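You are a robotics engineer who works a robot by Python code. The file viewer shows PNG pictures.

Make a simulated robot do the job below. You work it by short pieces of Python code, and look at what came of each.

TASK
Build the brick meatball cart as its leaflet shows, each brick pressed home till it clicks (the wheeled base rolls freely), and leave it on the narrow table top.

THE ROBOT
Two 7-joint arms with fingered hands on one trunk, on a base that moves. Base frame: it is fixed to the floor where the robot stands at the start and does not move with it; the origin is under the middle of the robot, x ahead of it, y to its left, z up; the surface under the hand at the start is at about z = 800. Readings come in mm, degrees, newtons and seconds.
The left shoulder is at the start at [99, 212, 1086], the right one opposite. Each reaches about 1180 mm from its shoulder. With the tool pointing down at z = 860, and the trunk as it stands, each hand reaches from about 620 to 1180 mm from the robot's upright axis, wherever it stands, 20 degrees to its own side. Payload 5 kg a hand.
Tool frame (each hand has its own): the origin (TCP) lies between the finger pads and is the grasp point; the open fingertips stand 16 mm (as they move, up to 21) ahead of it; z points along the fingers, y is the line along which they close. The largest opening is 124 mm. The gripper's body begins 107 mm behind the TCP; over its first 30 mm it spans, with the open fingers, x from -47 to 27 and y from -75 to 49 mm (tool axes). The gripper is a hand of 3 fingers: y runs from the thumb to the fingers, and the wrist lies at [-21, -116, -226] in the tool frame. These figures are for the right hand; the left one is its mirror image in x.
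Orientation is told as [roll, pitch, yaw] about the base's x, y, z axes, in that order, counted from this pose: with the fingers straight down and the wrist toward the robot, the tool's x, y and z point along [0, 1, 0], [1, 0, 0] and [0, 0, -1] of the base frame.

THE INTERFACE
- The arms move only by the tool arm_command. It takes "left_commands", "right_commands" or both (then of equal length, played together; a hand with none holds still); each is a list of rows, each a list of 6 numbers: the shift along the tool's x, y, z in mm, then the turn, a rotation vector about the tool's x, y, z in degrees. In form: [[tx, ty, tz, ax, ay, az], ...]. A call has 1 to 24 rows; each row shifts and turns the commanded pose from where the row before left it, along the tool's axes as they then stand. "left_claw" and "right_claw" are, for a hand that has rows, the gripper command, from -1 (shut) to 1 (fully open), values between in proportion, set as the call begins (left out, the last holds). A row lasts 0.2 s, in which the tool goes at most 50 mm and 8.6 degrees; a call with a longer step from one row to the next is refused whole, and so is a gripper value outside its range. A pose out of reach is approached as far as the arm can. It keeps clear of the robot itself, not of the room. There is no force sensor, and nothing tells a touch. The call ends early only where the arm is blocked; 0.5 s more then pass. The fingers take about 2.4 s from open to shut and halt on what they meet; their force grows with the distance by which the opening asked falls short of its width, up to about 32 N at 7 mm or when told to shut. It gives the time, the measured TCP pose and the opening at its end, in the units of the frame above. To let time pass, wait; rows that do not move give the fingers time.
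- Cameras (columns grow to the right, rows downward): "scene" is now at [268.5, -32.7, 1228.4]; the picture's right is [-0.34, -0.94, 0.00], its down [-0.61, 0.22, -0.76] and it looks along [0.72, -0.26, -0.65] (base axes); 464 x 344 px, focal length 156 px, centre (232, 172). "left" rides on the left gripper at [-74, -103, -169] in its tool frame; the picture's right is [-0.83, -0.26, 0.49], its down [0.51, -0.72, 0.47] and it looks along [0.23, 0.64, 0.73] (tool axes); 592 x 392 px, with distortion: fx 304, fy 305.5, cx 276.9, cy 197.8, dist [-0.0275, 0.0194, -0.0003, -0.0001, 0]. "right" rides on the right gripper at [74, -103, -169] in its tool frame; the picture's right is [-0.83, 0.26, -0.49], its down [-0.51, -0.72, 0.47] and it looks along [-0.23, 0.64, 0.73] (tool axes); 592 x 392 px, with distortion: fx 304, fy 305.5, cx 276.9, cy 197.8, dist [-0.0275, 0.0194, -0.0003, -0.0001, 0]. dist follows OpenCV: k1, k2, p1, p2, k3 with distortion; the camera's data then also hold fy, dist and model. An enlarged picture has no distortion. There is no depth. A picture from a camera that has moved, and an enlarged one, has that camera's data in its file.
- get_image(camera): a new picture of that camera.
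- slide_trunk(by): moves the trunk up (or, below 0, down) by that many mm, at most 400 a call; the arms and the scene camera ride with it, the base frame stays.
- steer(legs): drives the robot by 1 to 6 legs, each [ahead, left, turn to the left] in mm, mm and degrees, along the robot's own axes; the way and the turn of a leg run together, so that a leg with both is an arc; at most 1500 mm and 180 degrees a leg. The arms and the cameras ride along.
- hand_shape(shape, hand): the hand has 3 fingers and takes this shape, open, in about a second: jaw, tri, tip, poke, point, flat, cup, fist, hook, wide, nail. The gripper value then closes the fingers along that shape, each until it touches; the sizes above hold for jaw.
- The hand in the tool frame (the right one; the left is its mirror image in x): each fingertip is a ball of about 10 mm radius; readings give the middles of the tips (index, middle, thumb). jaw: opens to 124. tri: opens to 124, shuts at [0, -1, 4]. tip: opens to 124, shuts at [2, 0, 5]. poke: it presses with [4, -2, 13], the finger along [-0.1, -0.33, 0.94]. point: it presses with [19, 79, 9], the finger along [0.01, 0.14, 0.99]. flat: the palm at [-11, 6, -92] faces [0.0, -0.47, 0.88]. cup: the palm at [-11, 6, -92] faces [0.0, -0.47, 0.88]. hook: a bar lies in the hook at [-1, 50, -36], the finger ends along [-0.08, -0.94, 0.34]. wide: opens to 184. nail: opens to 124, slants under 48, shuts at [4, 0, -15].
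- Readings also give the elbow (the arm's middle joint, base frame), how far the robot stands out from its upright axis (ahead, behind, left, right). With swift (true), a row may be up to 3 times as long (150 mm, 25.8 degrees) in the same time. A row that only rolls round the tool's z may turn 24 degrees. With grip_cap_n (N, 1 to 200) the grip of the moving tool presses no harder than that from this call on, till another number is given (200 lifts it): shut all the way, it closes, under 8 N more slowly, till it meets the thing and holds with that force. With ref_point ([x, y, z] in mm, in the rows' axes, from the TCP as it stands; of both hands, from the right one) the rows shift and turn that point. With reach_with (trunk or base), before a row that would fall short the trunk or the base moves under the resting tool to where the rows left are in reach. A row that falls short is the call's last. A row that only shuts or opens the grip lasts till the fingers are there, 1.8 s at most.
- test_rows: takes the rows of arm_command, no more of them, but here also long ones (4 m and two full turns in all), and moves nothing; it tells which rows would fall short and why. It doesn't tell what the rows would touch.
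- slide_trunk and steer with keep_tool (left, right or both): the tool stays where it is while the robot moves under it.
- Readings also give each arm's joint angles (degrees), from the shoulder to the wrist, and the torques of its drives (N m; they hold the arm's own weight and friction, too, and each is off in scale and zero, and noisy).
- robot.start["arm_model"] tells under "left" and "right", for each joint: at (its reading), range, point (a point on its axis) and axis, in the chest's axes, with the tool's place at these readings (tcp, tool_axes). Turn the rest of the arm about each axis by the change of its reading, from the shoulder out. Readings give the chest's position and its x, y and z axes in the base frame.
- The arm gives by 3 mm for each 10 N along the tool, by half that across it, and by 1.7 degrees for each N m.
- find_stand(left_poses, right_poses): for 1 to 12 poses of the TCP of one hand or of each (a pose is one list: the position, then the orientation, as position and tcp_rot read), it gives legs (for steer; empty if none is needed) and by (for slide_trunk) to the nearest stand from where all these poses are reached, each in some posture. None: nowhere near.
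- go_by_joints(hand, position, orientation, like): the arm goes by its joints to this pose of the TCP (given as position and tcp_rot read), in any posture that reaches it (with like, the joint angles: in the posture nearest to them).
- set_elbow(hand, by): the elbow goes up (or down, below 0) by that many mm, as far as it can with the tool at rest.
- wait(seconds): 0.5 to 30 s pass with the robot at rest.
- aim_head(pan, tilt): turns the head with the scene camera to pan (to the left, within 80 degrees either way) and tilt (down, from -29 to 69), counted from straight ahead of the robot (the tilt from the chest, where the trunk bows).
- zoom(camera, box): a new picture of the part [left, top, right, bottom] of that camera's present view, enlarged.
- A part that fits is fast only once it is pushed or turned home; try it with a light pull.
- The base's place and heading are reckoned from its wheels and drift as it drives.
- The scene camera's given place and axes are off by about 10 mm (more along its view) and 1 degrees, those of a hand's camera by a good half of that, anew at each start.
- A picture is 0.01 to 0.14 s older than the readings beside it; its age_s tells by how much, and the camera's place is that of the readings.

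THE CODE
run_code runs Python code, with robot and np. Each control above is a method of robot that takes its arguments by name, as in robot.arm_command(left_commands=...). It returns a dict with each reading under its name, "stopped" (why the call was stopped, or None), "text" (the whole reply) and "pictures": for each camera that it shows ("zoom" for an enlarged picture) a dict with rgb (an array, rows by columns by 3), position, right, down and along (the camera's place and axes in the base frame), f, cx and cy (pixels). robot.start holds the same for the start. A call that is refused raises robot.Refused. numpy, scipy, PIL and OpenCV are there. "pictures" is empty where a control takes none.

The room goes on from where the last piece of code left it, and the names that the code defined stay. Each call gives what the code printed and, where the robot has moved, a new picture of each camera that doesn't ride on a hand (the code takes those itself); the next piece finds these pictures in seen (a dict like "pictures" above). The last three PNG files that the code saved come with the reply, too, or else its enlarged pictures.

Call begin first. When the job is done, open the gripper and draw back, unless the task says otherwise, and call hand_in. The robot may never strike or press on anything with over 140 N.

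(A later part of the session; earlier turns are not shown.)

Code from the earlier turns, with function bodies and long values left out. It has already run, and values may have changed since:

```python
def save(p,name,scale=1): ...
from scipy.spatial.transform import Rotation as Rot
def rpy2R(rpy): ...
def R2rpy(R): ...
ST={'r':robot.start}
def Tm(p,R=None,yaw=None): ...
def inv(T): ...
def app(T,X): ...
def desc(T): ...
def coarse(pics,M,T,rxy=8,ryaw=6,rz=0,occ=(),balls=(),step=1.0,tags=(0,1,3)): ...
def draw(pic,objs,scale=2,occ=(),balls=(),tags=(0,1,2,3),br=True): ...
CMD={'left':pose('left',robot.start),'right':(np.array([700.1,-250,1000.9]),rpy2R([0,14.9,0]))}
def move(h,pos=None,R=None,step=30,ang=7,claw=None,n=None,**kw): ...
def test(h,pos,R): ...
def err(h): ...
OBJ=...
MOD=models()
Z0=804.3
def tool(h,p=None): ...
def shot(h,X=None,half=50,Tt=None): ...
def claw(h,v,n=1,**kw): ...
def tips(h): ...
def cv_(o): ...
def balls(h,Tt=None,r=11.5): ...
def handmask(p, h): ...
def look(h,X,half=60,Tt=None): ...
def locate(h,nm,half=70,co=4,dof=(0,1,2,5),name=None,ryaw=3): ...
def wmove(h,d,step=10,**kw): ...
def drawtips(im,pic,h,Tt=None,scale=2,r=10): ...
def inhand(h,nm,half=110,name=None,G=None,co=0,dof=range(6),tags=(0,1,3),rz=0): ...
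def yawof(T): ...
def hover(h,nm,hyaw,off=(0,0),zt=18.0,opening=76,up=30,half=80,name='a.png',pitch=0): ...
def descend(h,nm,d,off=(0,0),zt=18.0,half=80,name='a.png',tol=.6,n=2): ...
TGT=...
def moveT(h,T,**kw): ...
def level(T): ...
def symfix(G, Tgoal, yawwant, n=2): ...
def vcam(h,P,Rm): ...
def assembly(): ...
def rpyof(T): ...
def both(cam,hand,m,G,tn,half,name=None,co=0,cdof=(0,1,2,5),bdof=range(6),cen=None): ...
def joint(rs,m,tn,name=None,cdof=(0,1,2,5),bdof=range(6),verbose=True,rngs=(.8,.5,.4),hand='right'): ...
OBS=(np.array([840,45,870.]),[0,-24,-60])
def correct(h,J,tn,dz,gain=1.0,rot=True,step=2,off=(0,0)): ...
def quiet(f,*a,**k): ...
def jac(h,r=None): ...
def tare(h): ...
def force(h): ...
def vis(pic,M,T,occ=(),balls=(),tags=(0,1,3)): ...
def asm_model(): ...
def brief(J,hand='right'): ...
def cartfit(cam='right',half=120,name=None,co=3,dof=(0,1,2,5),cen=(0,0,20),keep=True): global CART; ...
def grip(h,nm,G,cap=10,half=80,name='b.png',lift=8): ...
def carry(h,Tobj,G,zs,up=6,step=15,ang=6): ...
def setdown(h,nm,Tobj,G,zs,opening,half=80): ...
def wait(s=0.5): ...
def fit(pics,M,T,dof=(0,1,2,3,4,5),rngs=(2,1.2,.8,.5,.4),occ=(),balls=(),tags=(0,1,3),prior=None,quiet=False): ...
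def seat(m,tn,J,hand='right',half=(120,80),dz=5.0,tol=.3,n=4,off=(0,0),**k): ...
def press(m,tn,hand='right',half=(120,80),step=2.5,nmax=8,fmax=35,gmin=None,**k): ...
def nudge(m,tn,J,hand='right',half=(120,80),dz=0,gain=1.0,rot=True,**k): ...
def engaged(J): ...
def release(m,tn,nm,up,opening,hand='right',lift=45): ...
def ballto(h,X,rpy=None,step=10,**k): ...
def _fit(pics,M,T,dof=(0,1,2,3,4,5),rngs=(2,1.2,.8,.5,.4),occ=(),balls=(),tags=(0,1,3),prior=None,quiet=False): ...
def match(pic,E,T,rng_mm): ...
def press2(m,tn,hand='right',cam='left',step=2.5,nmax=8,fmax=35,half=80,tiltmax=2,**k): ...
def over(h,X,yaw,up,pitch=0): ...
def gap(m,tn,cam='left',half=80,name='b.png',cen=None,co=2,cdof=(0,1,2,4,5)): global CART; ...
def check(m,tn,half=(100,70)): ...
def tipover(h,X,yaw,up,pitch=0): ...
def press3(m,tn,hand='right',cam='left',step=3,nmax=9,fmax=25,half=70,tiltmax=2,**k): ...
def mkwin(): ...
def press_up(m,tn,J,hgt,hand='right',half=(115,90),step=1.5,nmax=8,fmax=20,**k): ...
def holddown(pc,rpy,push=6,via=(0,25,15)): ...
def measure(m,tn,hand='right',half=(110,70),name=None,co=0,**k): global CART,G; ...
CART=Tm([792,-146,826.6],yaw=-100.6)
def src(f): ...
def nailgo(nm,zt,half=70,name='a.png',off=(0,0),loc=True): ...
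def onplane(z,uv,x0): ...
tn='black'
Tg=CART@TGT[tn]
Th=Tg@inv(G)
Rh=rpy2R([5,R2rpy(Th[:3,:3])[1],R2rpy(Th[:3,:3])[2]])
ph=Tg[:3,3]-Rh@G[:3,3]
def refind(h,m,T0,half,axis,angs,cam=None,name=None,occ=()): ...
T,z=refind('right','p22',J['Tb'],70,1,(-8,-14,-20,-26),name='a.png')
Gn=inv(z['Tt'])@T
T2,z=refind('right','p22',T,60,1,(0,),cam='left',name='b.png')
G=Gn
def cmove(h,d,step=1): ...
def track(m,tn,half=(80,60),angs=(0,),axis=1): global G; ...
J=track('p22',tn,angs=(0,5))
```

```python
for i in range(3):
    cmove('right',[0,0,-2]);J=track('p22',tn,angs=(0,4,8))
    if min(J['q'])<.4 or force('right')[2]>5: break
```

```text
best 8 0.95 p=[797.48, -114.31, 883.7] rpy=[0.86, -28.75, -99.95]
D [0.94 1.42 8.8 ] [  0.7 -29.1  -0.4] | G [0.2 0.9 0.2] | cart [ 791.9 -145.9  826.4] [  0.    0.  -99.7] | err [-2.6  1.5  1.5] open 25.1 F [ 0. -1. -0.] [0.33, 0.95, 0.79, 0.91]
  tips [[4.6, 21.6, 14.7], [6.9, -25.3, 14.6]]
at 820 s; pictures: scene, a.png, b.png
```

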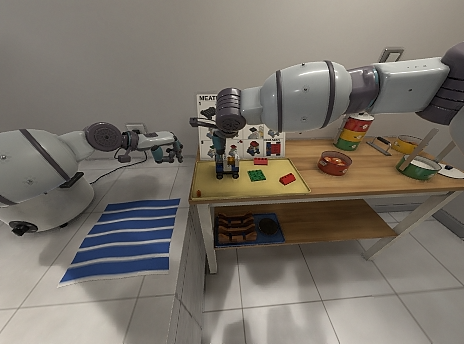

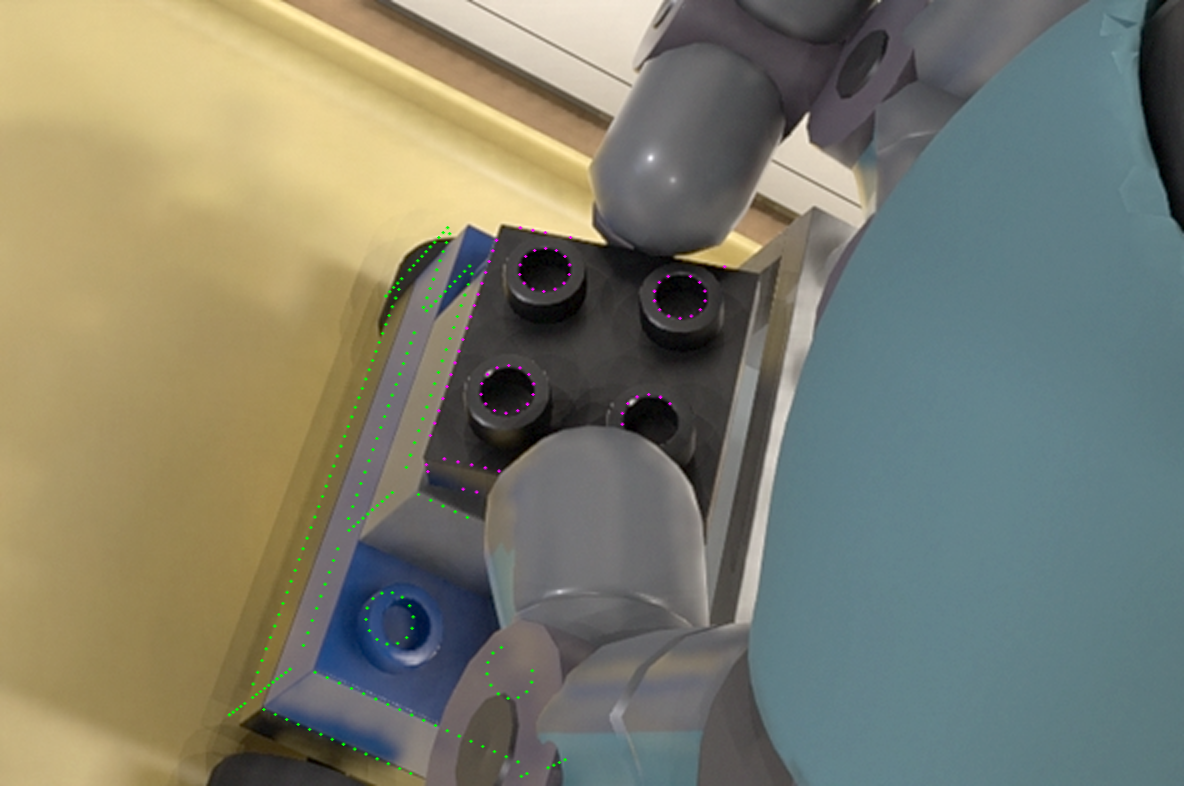

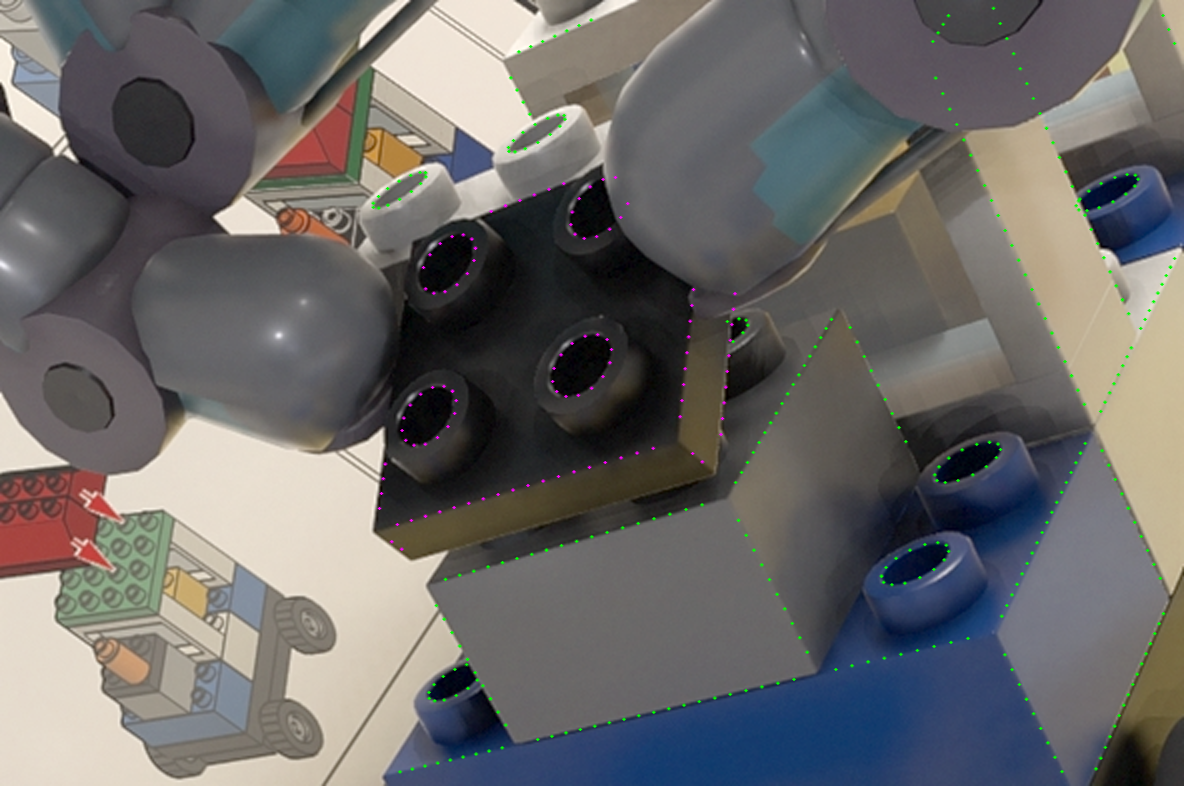

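```python
T,z=refind('right','p22',tool('right')@G,70,1,(0,));G=inv(z['Tt'])@T;print(desc(G))
cmove('right',[0,0,6],step=2)
move('left',np.array(OBS[0])+[-20,90,30],OBS[1],step=20)
move('right',[778,-50,CMD['right'][0][2]],step=6)
move('right',[778,-50,822],[0,0,-6],step=6);wait(.6)
T,z=refind('right','p22',tool('right')@G,70,1,(0,),name='a.png');G=inv(z['Tt'])@T;print(desc(G),app(inv(G),tips('right')))
print(app(T,np.array([[-15.9,0,0],[15.9,0,0]])))
z=shot('left',[776,-47,820],60);save(z['rgb'],'b.png',2)
```

```text
best 0 0.99 p=[797.38, -114.24, 883.93] rpy=[1.07, -29.01, -100.01]
p=[0.91, -0.39, -1.78] rpy=[-179.65, 33.81, 179.82]
best 0 0.98 p=[775.66, -46.72, 827.14] rpy=[0.66, -34.17, -95.6]
p=[0.82, -0.21, -1.57] rpy=[-179.63, 34.05, 179.73] [[  4.25  22.81  12.71]
 [ 48.91  -3.34  48.48]
 [  6.4  -24.09  13.01]]
[[776.94 -33.63 818.21]
 [774.38 -59.82 836.07]]
at 828 s; pictures: scene, a.png, b.png
```

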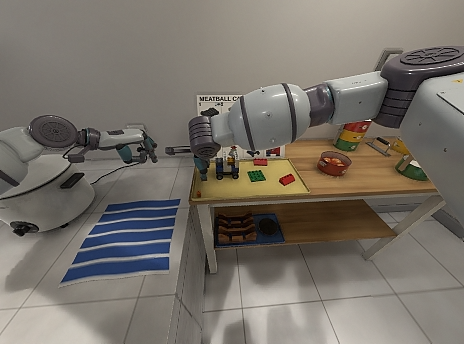

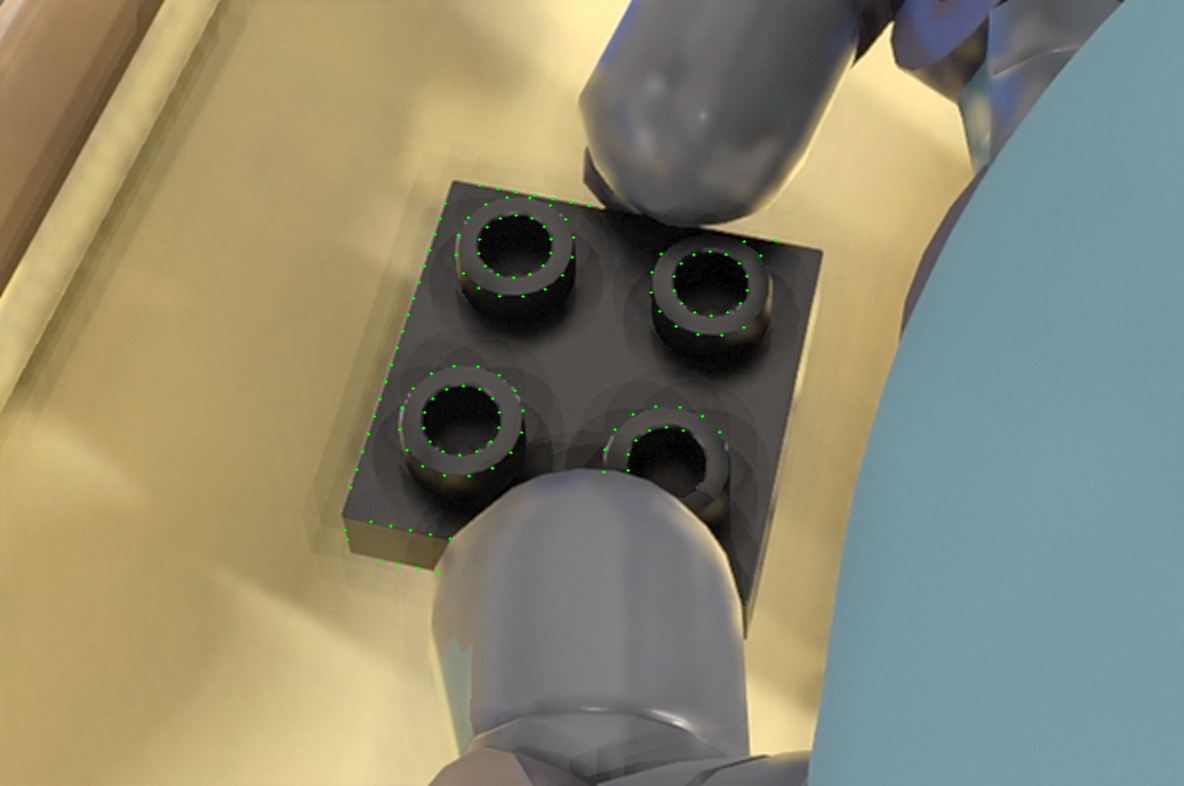

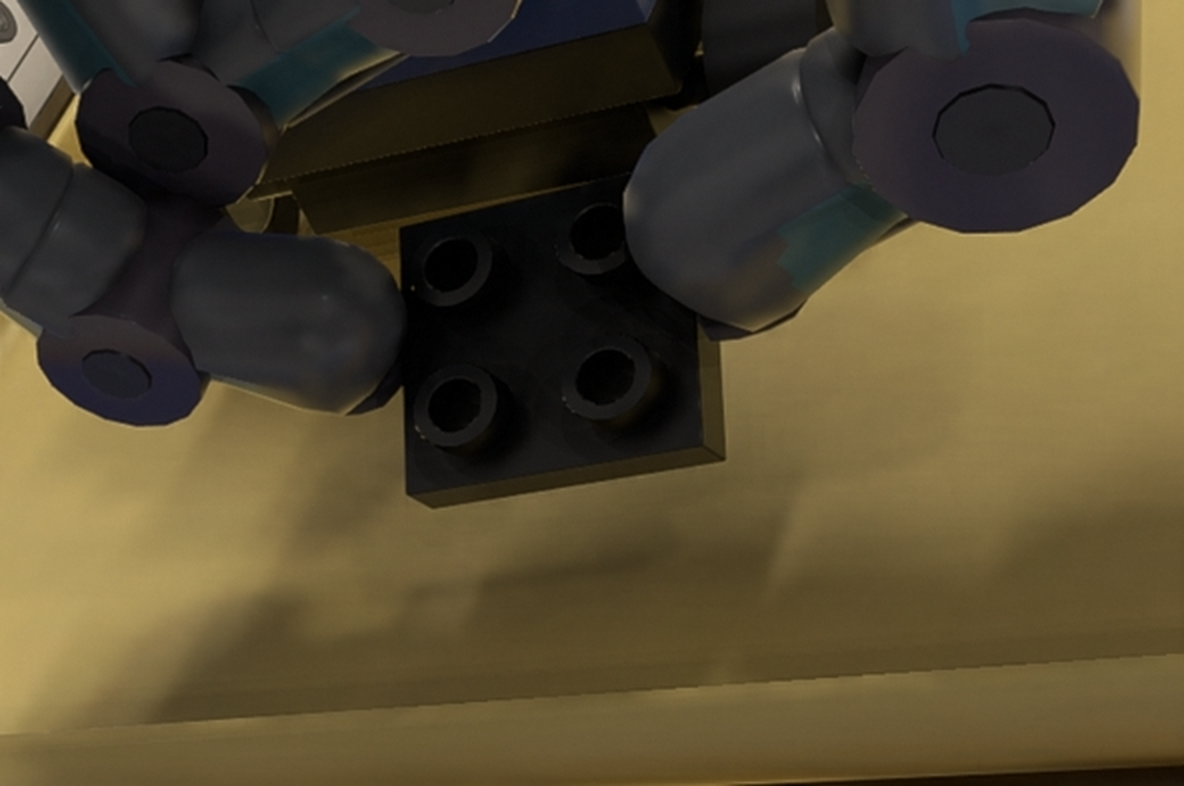

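```python
wmove('right',[0,0,-12],step=4);wait(.5);tare('right')
for i in range(5):
    wmove('right',[0,0,-3],step=1.5);wait(.5)
    T,z=refind('right','p22',tool('right')@G,70,1,(0,6,12),name='a.png');G=inv(z['Tt'])@T;f=force('right')
    print('  ',f.round(1),app(inv(G),tips('right'))[[0,2]].round(1).tolist(),ST['r']['right_opening'])
    if f[2]>3.5 or abs(rpyof(T)[1])<1: break
z=shot('left',[776,-47,815],60);save(z['rgb'],'b.png',2)
```

```text
best 0 0.87 p=[776.13, -46.13, 810.78] rpy=[2.03, -27.37, -95.21]
   [-1.6 -0.6  1.5] [[2.8, 21.9, 12.5], [5.1, -23.5, 13.9]] 25.1
best 12 0.99 p=[776.96, -46.5, 809.37] rpy=[1.96, -17.81, -94.58]
   [0.5 1.1 1.1] [[1.4, 22.0, 12.0], [3.1, -23.4, 13.8]] 25.1
best 0 0.94 p=[775.43, -45.75, 806.26] rpy=[1.22, -10.67, -94.16]
   [-1.3 -0.6  0.2] [[0.3, 22.2, 11.5], [1.7, -23.2, 13.0]] 25.3
best 0 0.92 p=[775.51, -45.17, 803.65] rpy=[0.57, -0.77, -93.92]
   [-1.3 -0.4  2.7] [[-0.9, 21.9, 11.9], [0.2, -23.5, 13.1]] 25.3
at 835 s; pictures: scene, a.png, b.png
```

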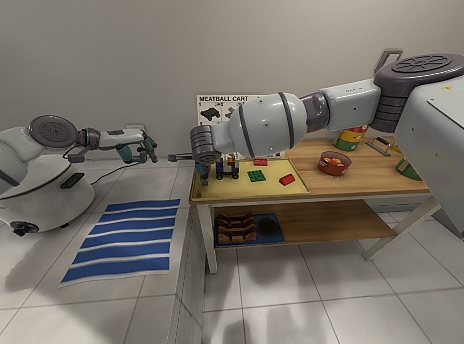

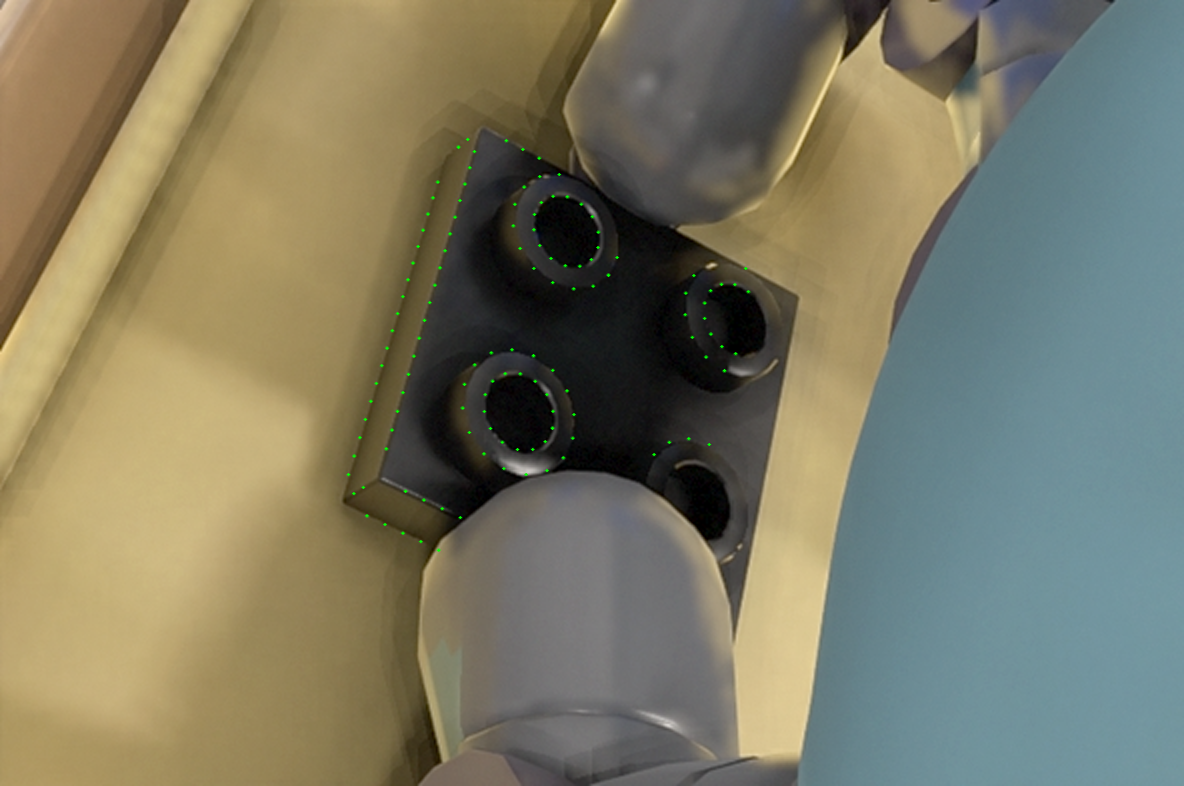

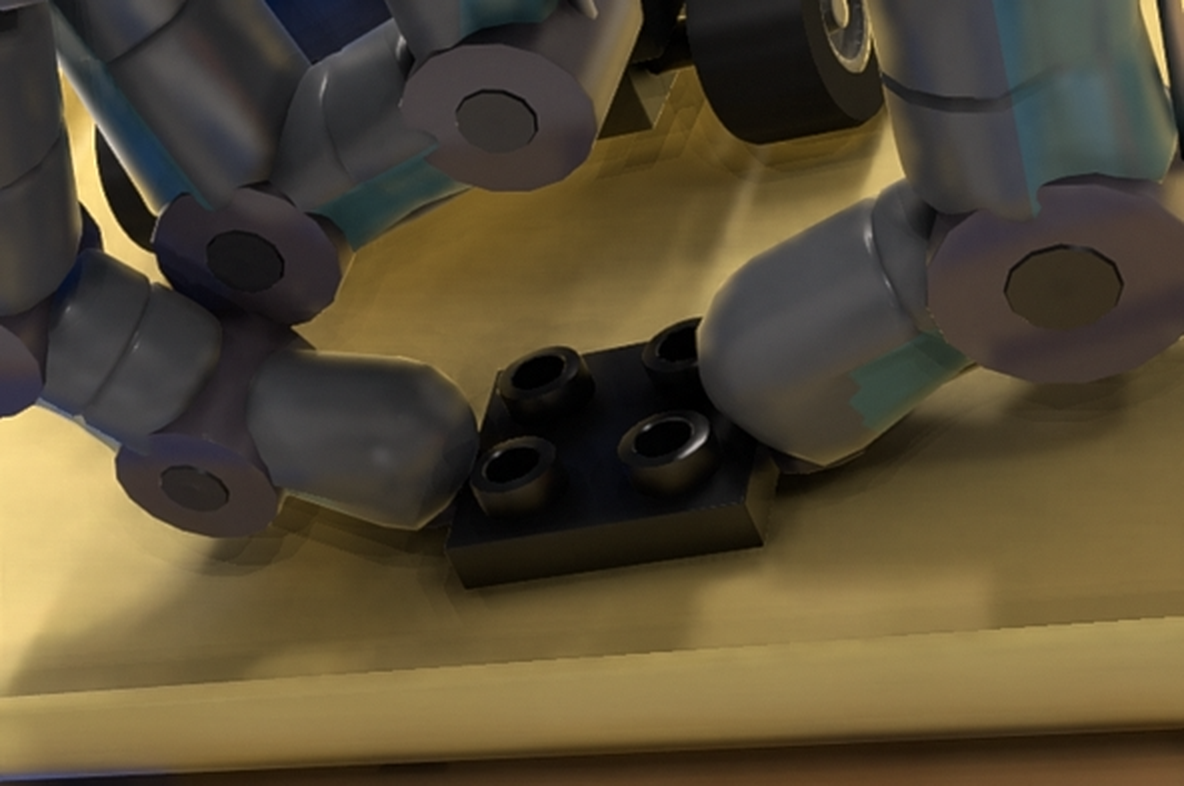

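```python
wmove('right',[0,0,3],step=1);wait(.3);wmove('right',[0,0,6],step=2);wait(.8)
T,z=refind('right','p22',tool('right')@G,70,1,(0,-5,-10),name='a.png');G=inv(z['Tt'])@T
print(desc(G),app(inv(G),tips('right'))[[0,2]].round(1).tolist(),ST['r']['right_opening'])
```

```text
best -5 0.98 p=[776.42, -45.05, 811.04] rpy=[-1.25, -6.09, -94.51]
p=[2.76, -0.83, -1.57] rpy=[178.47, 5.99, 178.81] [[0.1, 21.4, 13.4], [1.2, -23.9, 13.5]] 23.3
at 838 s; pictures: scene, a.png
```

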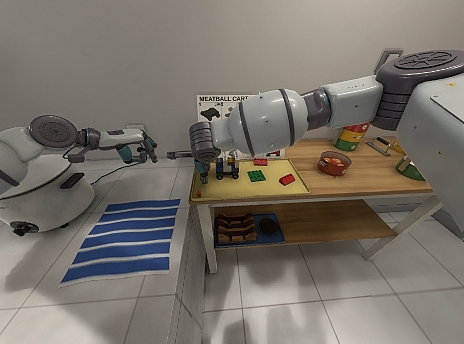

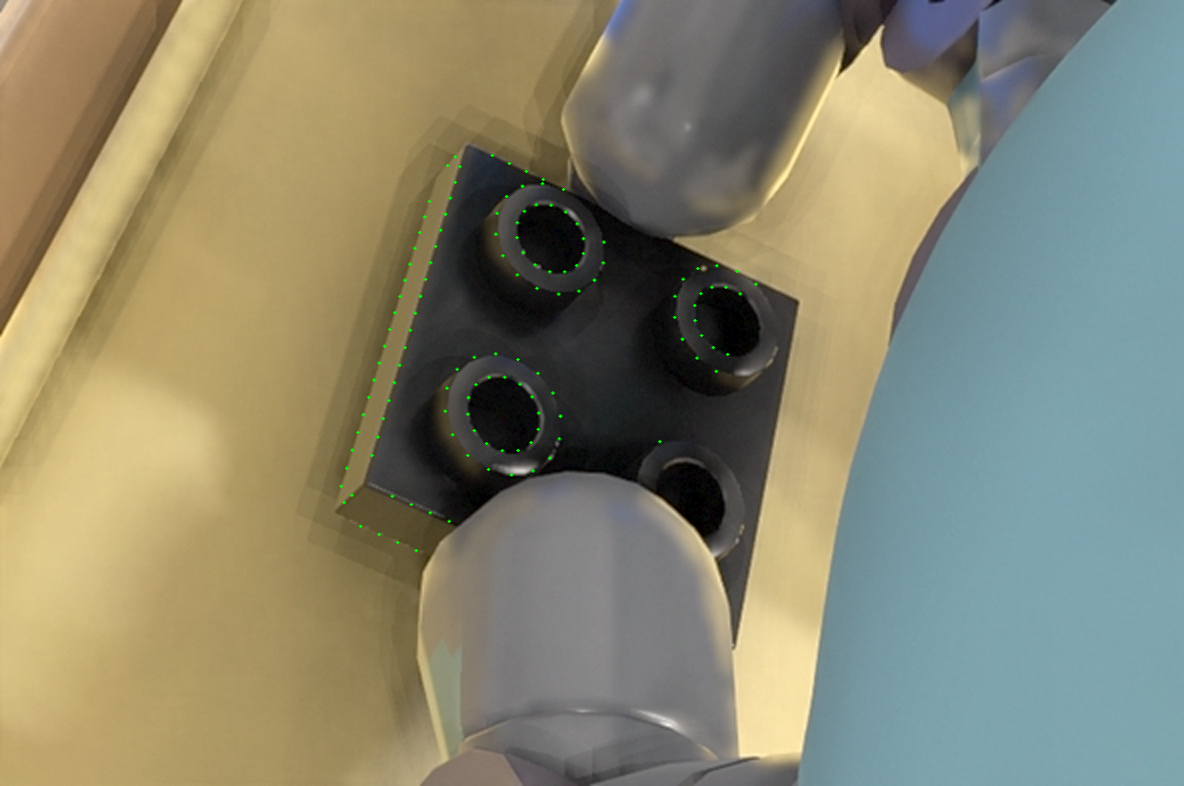

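```python
wmove('right',[0,0,-7.5],step=2);wait(.5);print(force('right'))
claw('right',cv_(33));claw('right',cv_(41));wmove('right',[0,0,4],step=2);wait(.5)
OBJ['black']=('p22',Tm([776,-45.5,Z0],yaw=-4.3))
T,z=locate('right','black',70,co=2,ryaw=2);OBJ['black']=('p22',T)
move('right',None,[-4,0,yawof(T)+.5]);wait(.5)
d=nailgo('black',15);print(d);wmove('right',d,step=2);wait(.6);tare('right')
d=nailgo('black',15);print(d);wmove('right',np.r_[d[:2]*.7,0],step=2)
for i in range(5):
    wmove('right',[0,0,-1.5],step=1.5);wait(.5);f=force('right');t=tips('right')
    print(f.round(1),app(tool('right'),t[[0,2]]).round(1).tolist(),ST['r']['right_opening'])
    if f[2]>3.0: break
T,z=locate('right','black',70,co=2,ryaw=0);OBJ['black']=('p22',T);G=inv(z['Tt'])@T
claw('right',-1,grip_cap_n=5);wait(.5);print(ST['r']['right_opening'],force('right'))
G,T=inhand('right','black',70,G=G,co=3)
wmove('right',[0,0,11],step=5);wait(.8)
T,z=refind('right','p22',tool('right')@G,70,0,(0,-5,-10),name='a.png');G=inv(z['Tt'])@T
print(desc(G),app(inv(G),tips('right'))[[0,2]].round(1).tolist(),ST['r']['right_opening'])
z=shot('left',[776,-47,820],50);save(z['rgb'],'b.png',2)
```

```text
[-0.75 -0.21  1.78]
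fit p=[776.36, -44.64, 803.37] rpy=[0.0, 0.0, -4.36] N 118 inl 1.00 med 0.058
fit p=[776.14, -44.94, 803.61] rpy=[0.0, 0.0, -4.35] N 120 inl 0.97 med 0.054
[-0.29 -0.99 -2.92]
fit p=[776.54, -44.93, 802.99] rpy=[0.0, 0.0, -4.29] N 118 inl 0.97 med 0.058
[-0.09  0.06 -0.54]
[ 0.  -0.1  1.1] [[808.4, -45.6, 816.3], [745.9, -43.2, 816.6]] 40.6
[ 0.8 -0.2  0.7] [[808.0, -45.6, 815.1], [745.4, -43.2, 815.5]] 41.0
[ 1.1 -0.4  3.5] [[806.5, -46.2, 814.1], [745.7, -42.9, 815.5]] 39.9
fit p=[776.35, -45.15, 803.25] rpy=[0.0, 0.0, -4.25] N 107 inl 0.95 med 0.068
25.6 [0.45 0.23 3.52]
fit p=[776.31, -44.65, 803.42] rpy=[-0.78, -0.04, -3.96] N 84 inl 0.96 med 0.057
  G p=[3.46, -0.49, -4.18] rpy=[-176.7, -0.15, 90.35] open 25.6 tips in obj [[22.4, 2.8, 10.4], [-3.2, -12.1, 64.4], [-23.0, 0.5, 11.9]]
best 0 0.95 p=[775.71, -46.58, 812.85] rpy=[-9.4, -0.11, -2.89]
p=[3.06, -0.83, -2.72] rpy=[174.66, 0.06, 89.36] [[22.5, 0.9, 12.6], [-22.6, -0.7, 13.4]] 25.1
at 854 s; pictures: scene, a.png, b.png
```

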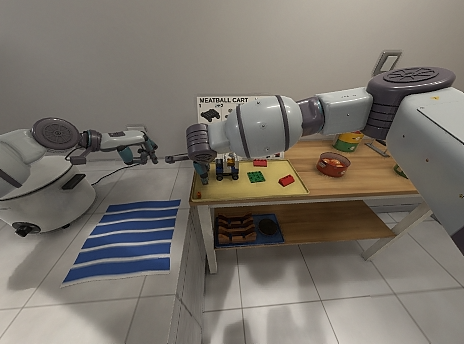

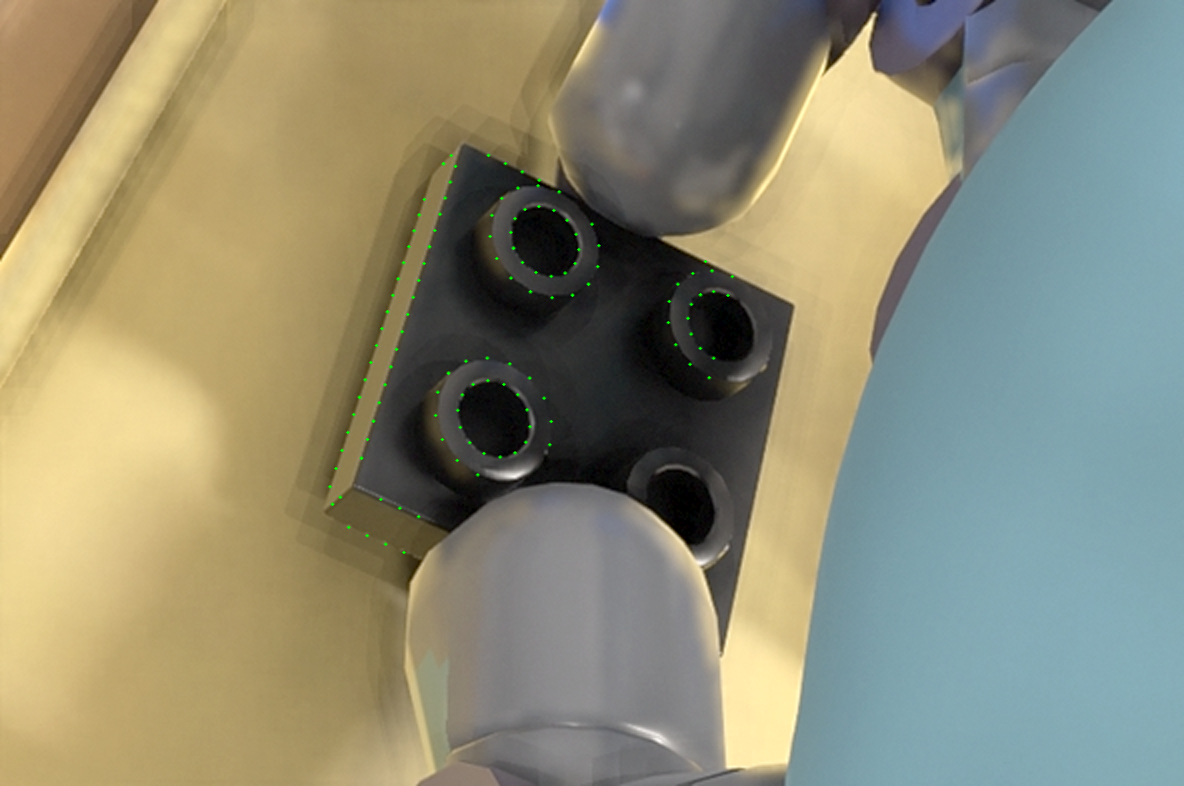

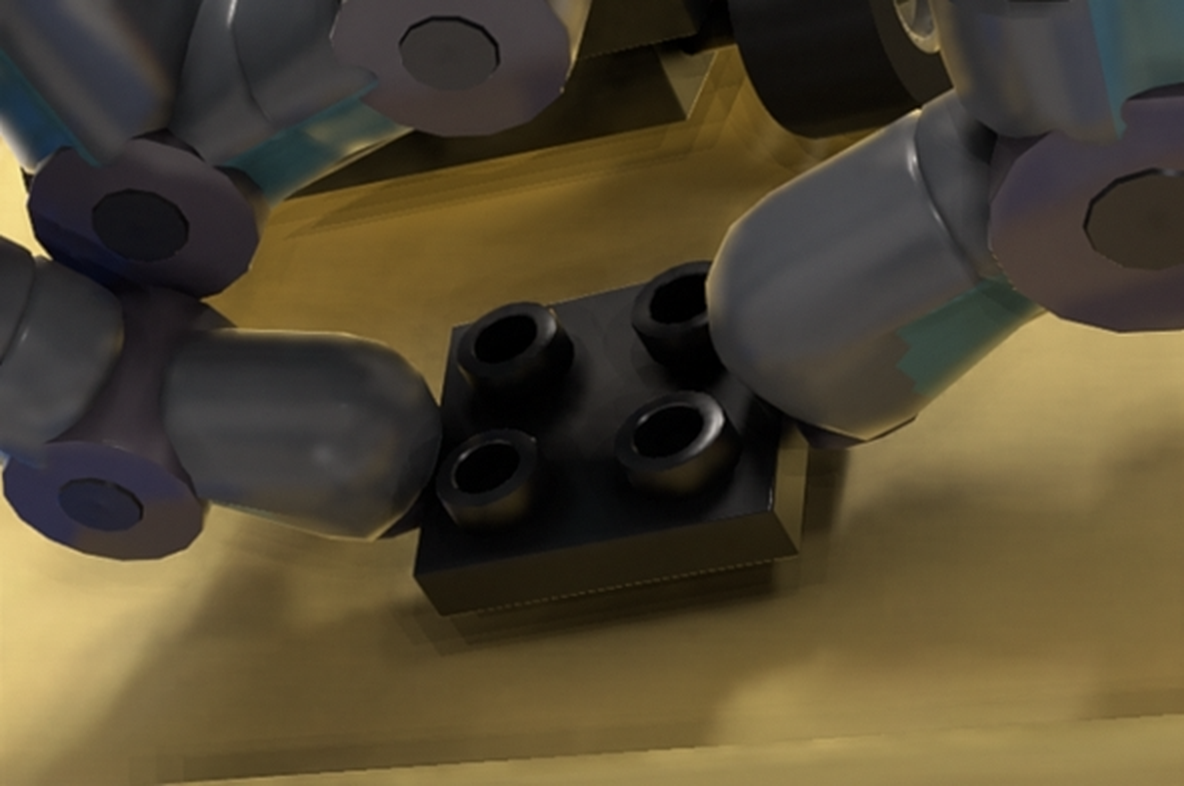

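```python
wmove('right',[0,0,905-CMD['right'][0][2]],step=8);wait(.5)
T,z=refind('right','p22',tool('right')@G,70,0,(0,));G=inv(z['Tt'])@T;print(desc(G),ST['r']['right_opening'])
cartfit('left',90,co=4)
Tg=CART@Tm([-5,0,0])@TGT[tn];G=symfix(G,Tg,-10,4);Th=Tg@inv(G);print(R2rpy(Th[:3,:3]))
e=err('right')[:3]
move('right',np.r_[Th[:2,3]-e[:2],905],Th[:3,:3],step=8,ang=3)
move('left',*OBS,step=20)
move('right',Th[:3,3]+[0,0,13]-e,step=5);wait(.6)
T,z=refind('right','p22',tool('right')@G,70,1,(0,));G=inv(z['Tt'])@T
J=quiet(measure,'p22',tn,'right',(100,70),'ab',co=3);brief(J)
```

```text
best 0 0.95 p=[775.2, -45.77, 910.85] rpy=[-11.1, -0.18, -2.87]
p=[3.04, -1.04, -2.94] rpy=[172.97, 0.07, 89.35] 25.0
fit p=[791.55, -146.47, 826.5] rpy=[0.0, 0.0, -99.66] N 618 inl 0.61 med 0.093
[  7.03   0.15 -10.3 ]
best 0 0.98 p=[798.91, -110.76, 886.94] rpy=[-0.18, -0.95, -99.43]
D [-5.06  1.65 11.8 ] [-0.  -1.   0.2] | G [ 2.9 -0.9 -2.6] | cart [ 791.3 -147.   826.9] [  0.    0.  -99.6] | err [-0.5  1.6  3.2] open 25.0 F [-2. -2.  3.] [0.76, 0.96, 0.74, 0.87]
at 865 s; pictures: scene, a.png, b.png
```

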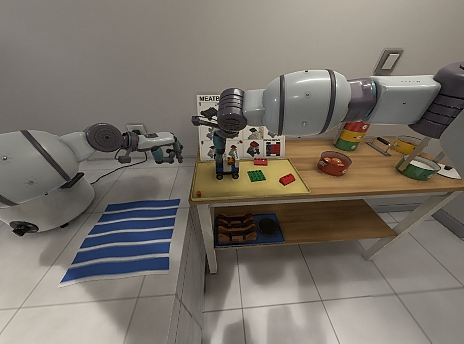

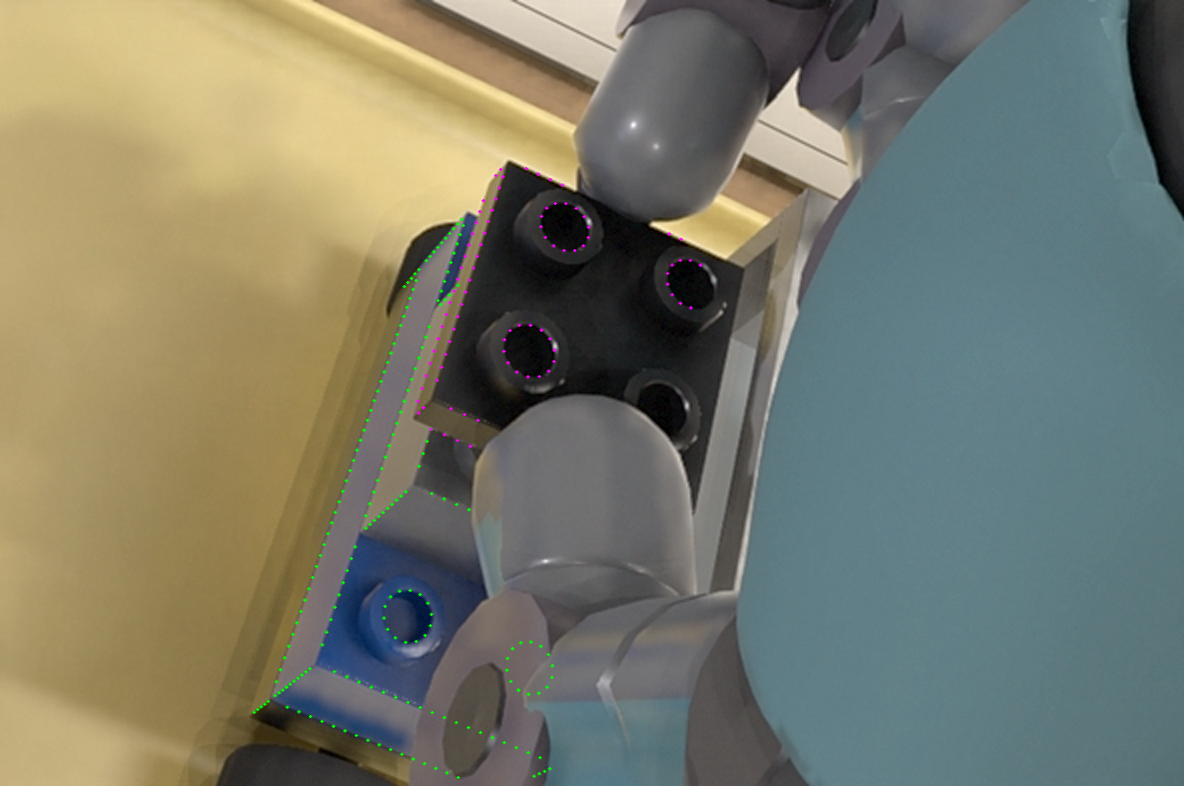

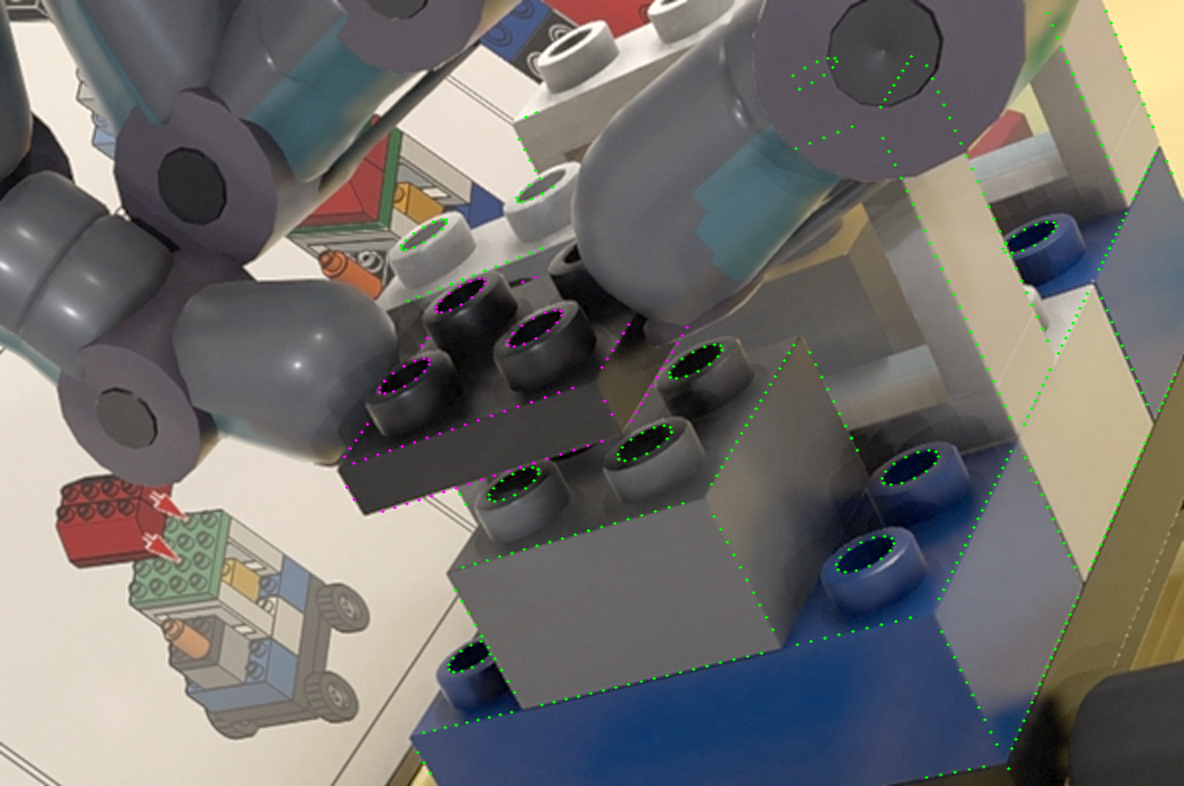

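```python
correct('right',J,tn,6.5,off=(-2,0),step=1.5,rot=False);J=quiet(measure,'p22',tn,'right',(100,70),'ab');brief(J)
for i in range(3):
    correct('right',J,tn,5.3,step=1,rot=False,gain=.9);J=quiet(measure,'p22',tn,'right',(100,70),'ab',co=2);brief(J)
    if np.abs(J['D'][:2,3]).max()<.25: break
```

```text
D [-2.99 -0.37  6.56] [ 0.1 -0.9  0.2] | G [ 3.  -1.  -2.8] | cart [ 791.4 -146.7  826.4] [  0.    0.  -99.6] | err [-1.2  2.6  1.1] open 25.0 F [-2. -3.  4.] [0.81, 0.97, 0.76, 0.94]
D [-0.51 -0.67  5.47] [ 0.  -1.   0.1] | G [ 3.  -1.1 -2.9] | cart [ 792.1 -146.7  826.4] [  0.    0.  -99.5] | err [-1.4  2.9  1.4] open 25.0 F [-2. -2.  4.] [0.85, 1.0, 0.73, 0.89]
D [0.51 0.22 5.45] [ 0.  -0.9  0.1] | G [ 3.  -1.  -2.8] | cart [ 792.  -146.7  826.8] [  0.    0.  -99.6] | err [-0.3  3.6  2.6] open 25.0 F [-2. -3.  3.] [0.82, 0.99, 0.73, 0.91]
D [0.49 0.21 5.43] [-0.  -0.8  0.1] | G [ 3.  -1.  -2.8] | cart [ 792.  -146.7  826.8] [  0.    0.  -99.6] | err [-0.2  3.2  2.7] open 25.0 F [-1. -2.  2.] [0.81, 0.99, 0.74, 0.91]
at 870 s; pictures: scene, a.png, b.png
```

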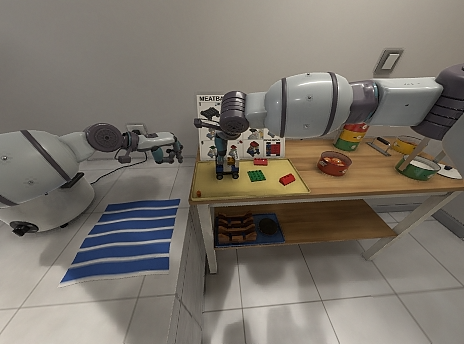

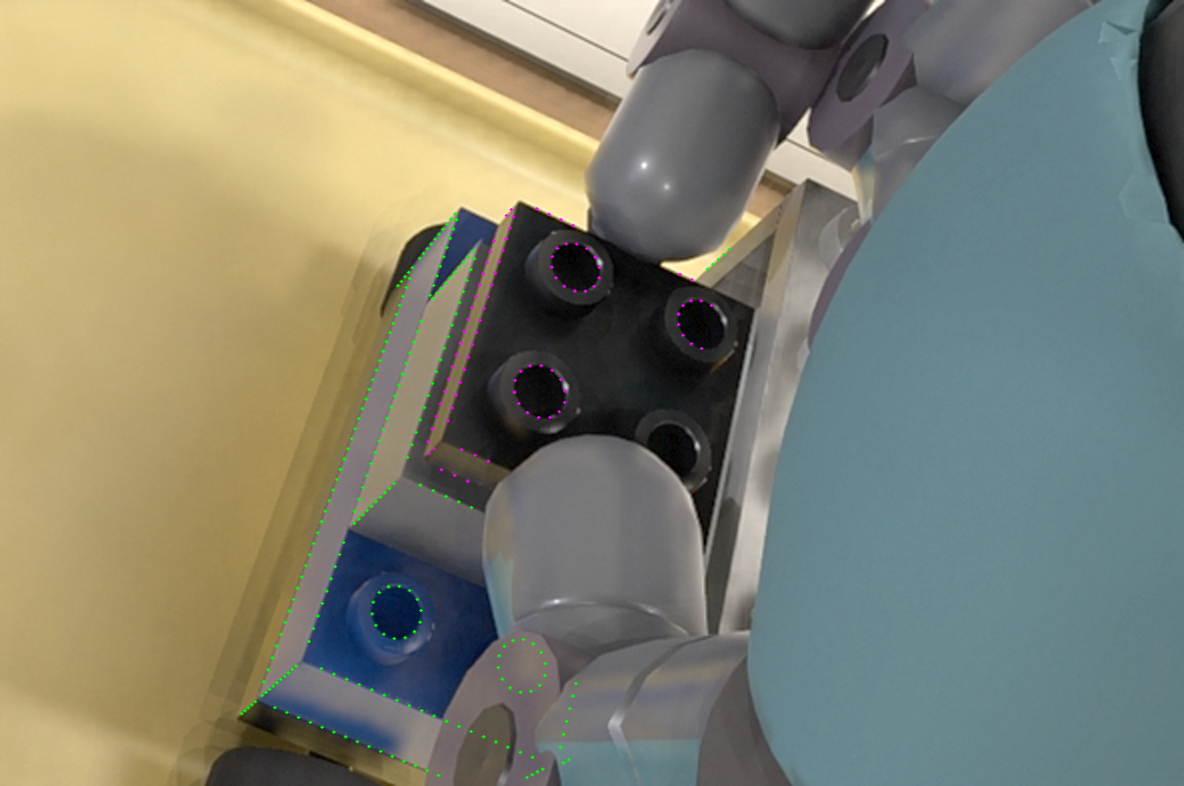

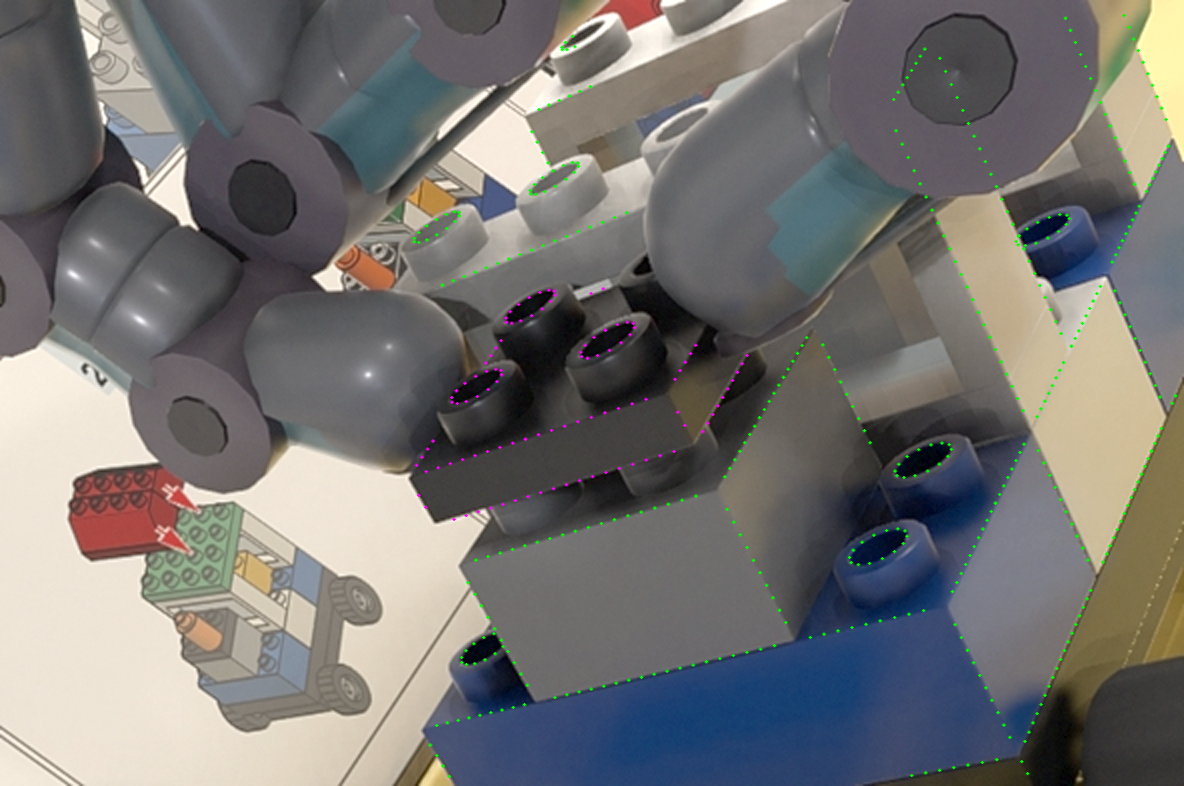

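```python
tare('right')
J=nudge('p22',tn,J,half=(100,70),dz=-1.0,gain=.5,rot=False)
for i in range(3):
    J=nudge('p22',tn,J,half=(100,70),dz=-.9,gain=.8,rot=False)
    if engaged(J) or force('right')[2]>3: break
```

```text
D [ 0.4  -0.81  4.42] [-0.  -0.9  0.1] | G [ 3.  -1.1 -2.9] | cart [ 791.9 -146.8  826.4] [  0.    0.  -99.6] | err [-1.1  2.2  2.6] open 25.0 F [-1. -1.  2.] [0.86, 0.99, 0.71, 0.9]
D [-0.02 -0.15  3.73] [-0.  -0.3 -0. ] | G [ 3.1 -1.  -2.7] | cart [ 791.7 -146.1  826.8] [  0.    0.  -99.7] | err [-2.   3.1  3.6] open 25.0 F [-1.  0.  1.] [0.89, 0.93, 0.7, 0.88]
at 873 s; pictures: scene, a.png, b.png
```

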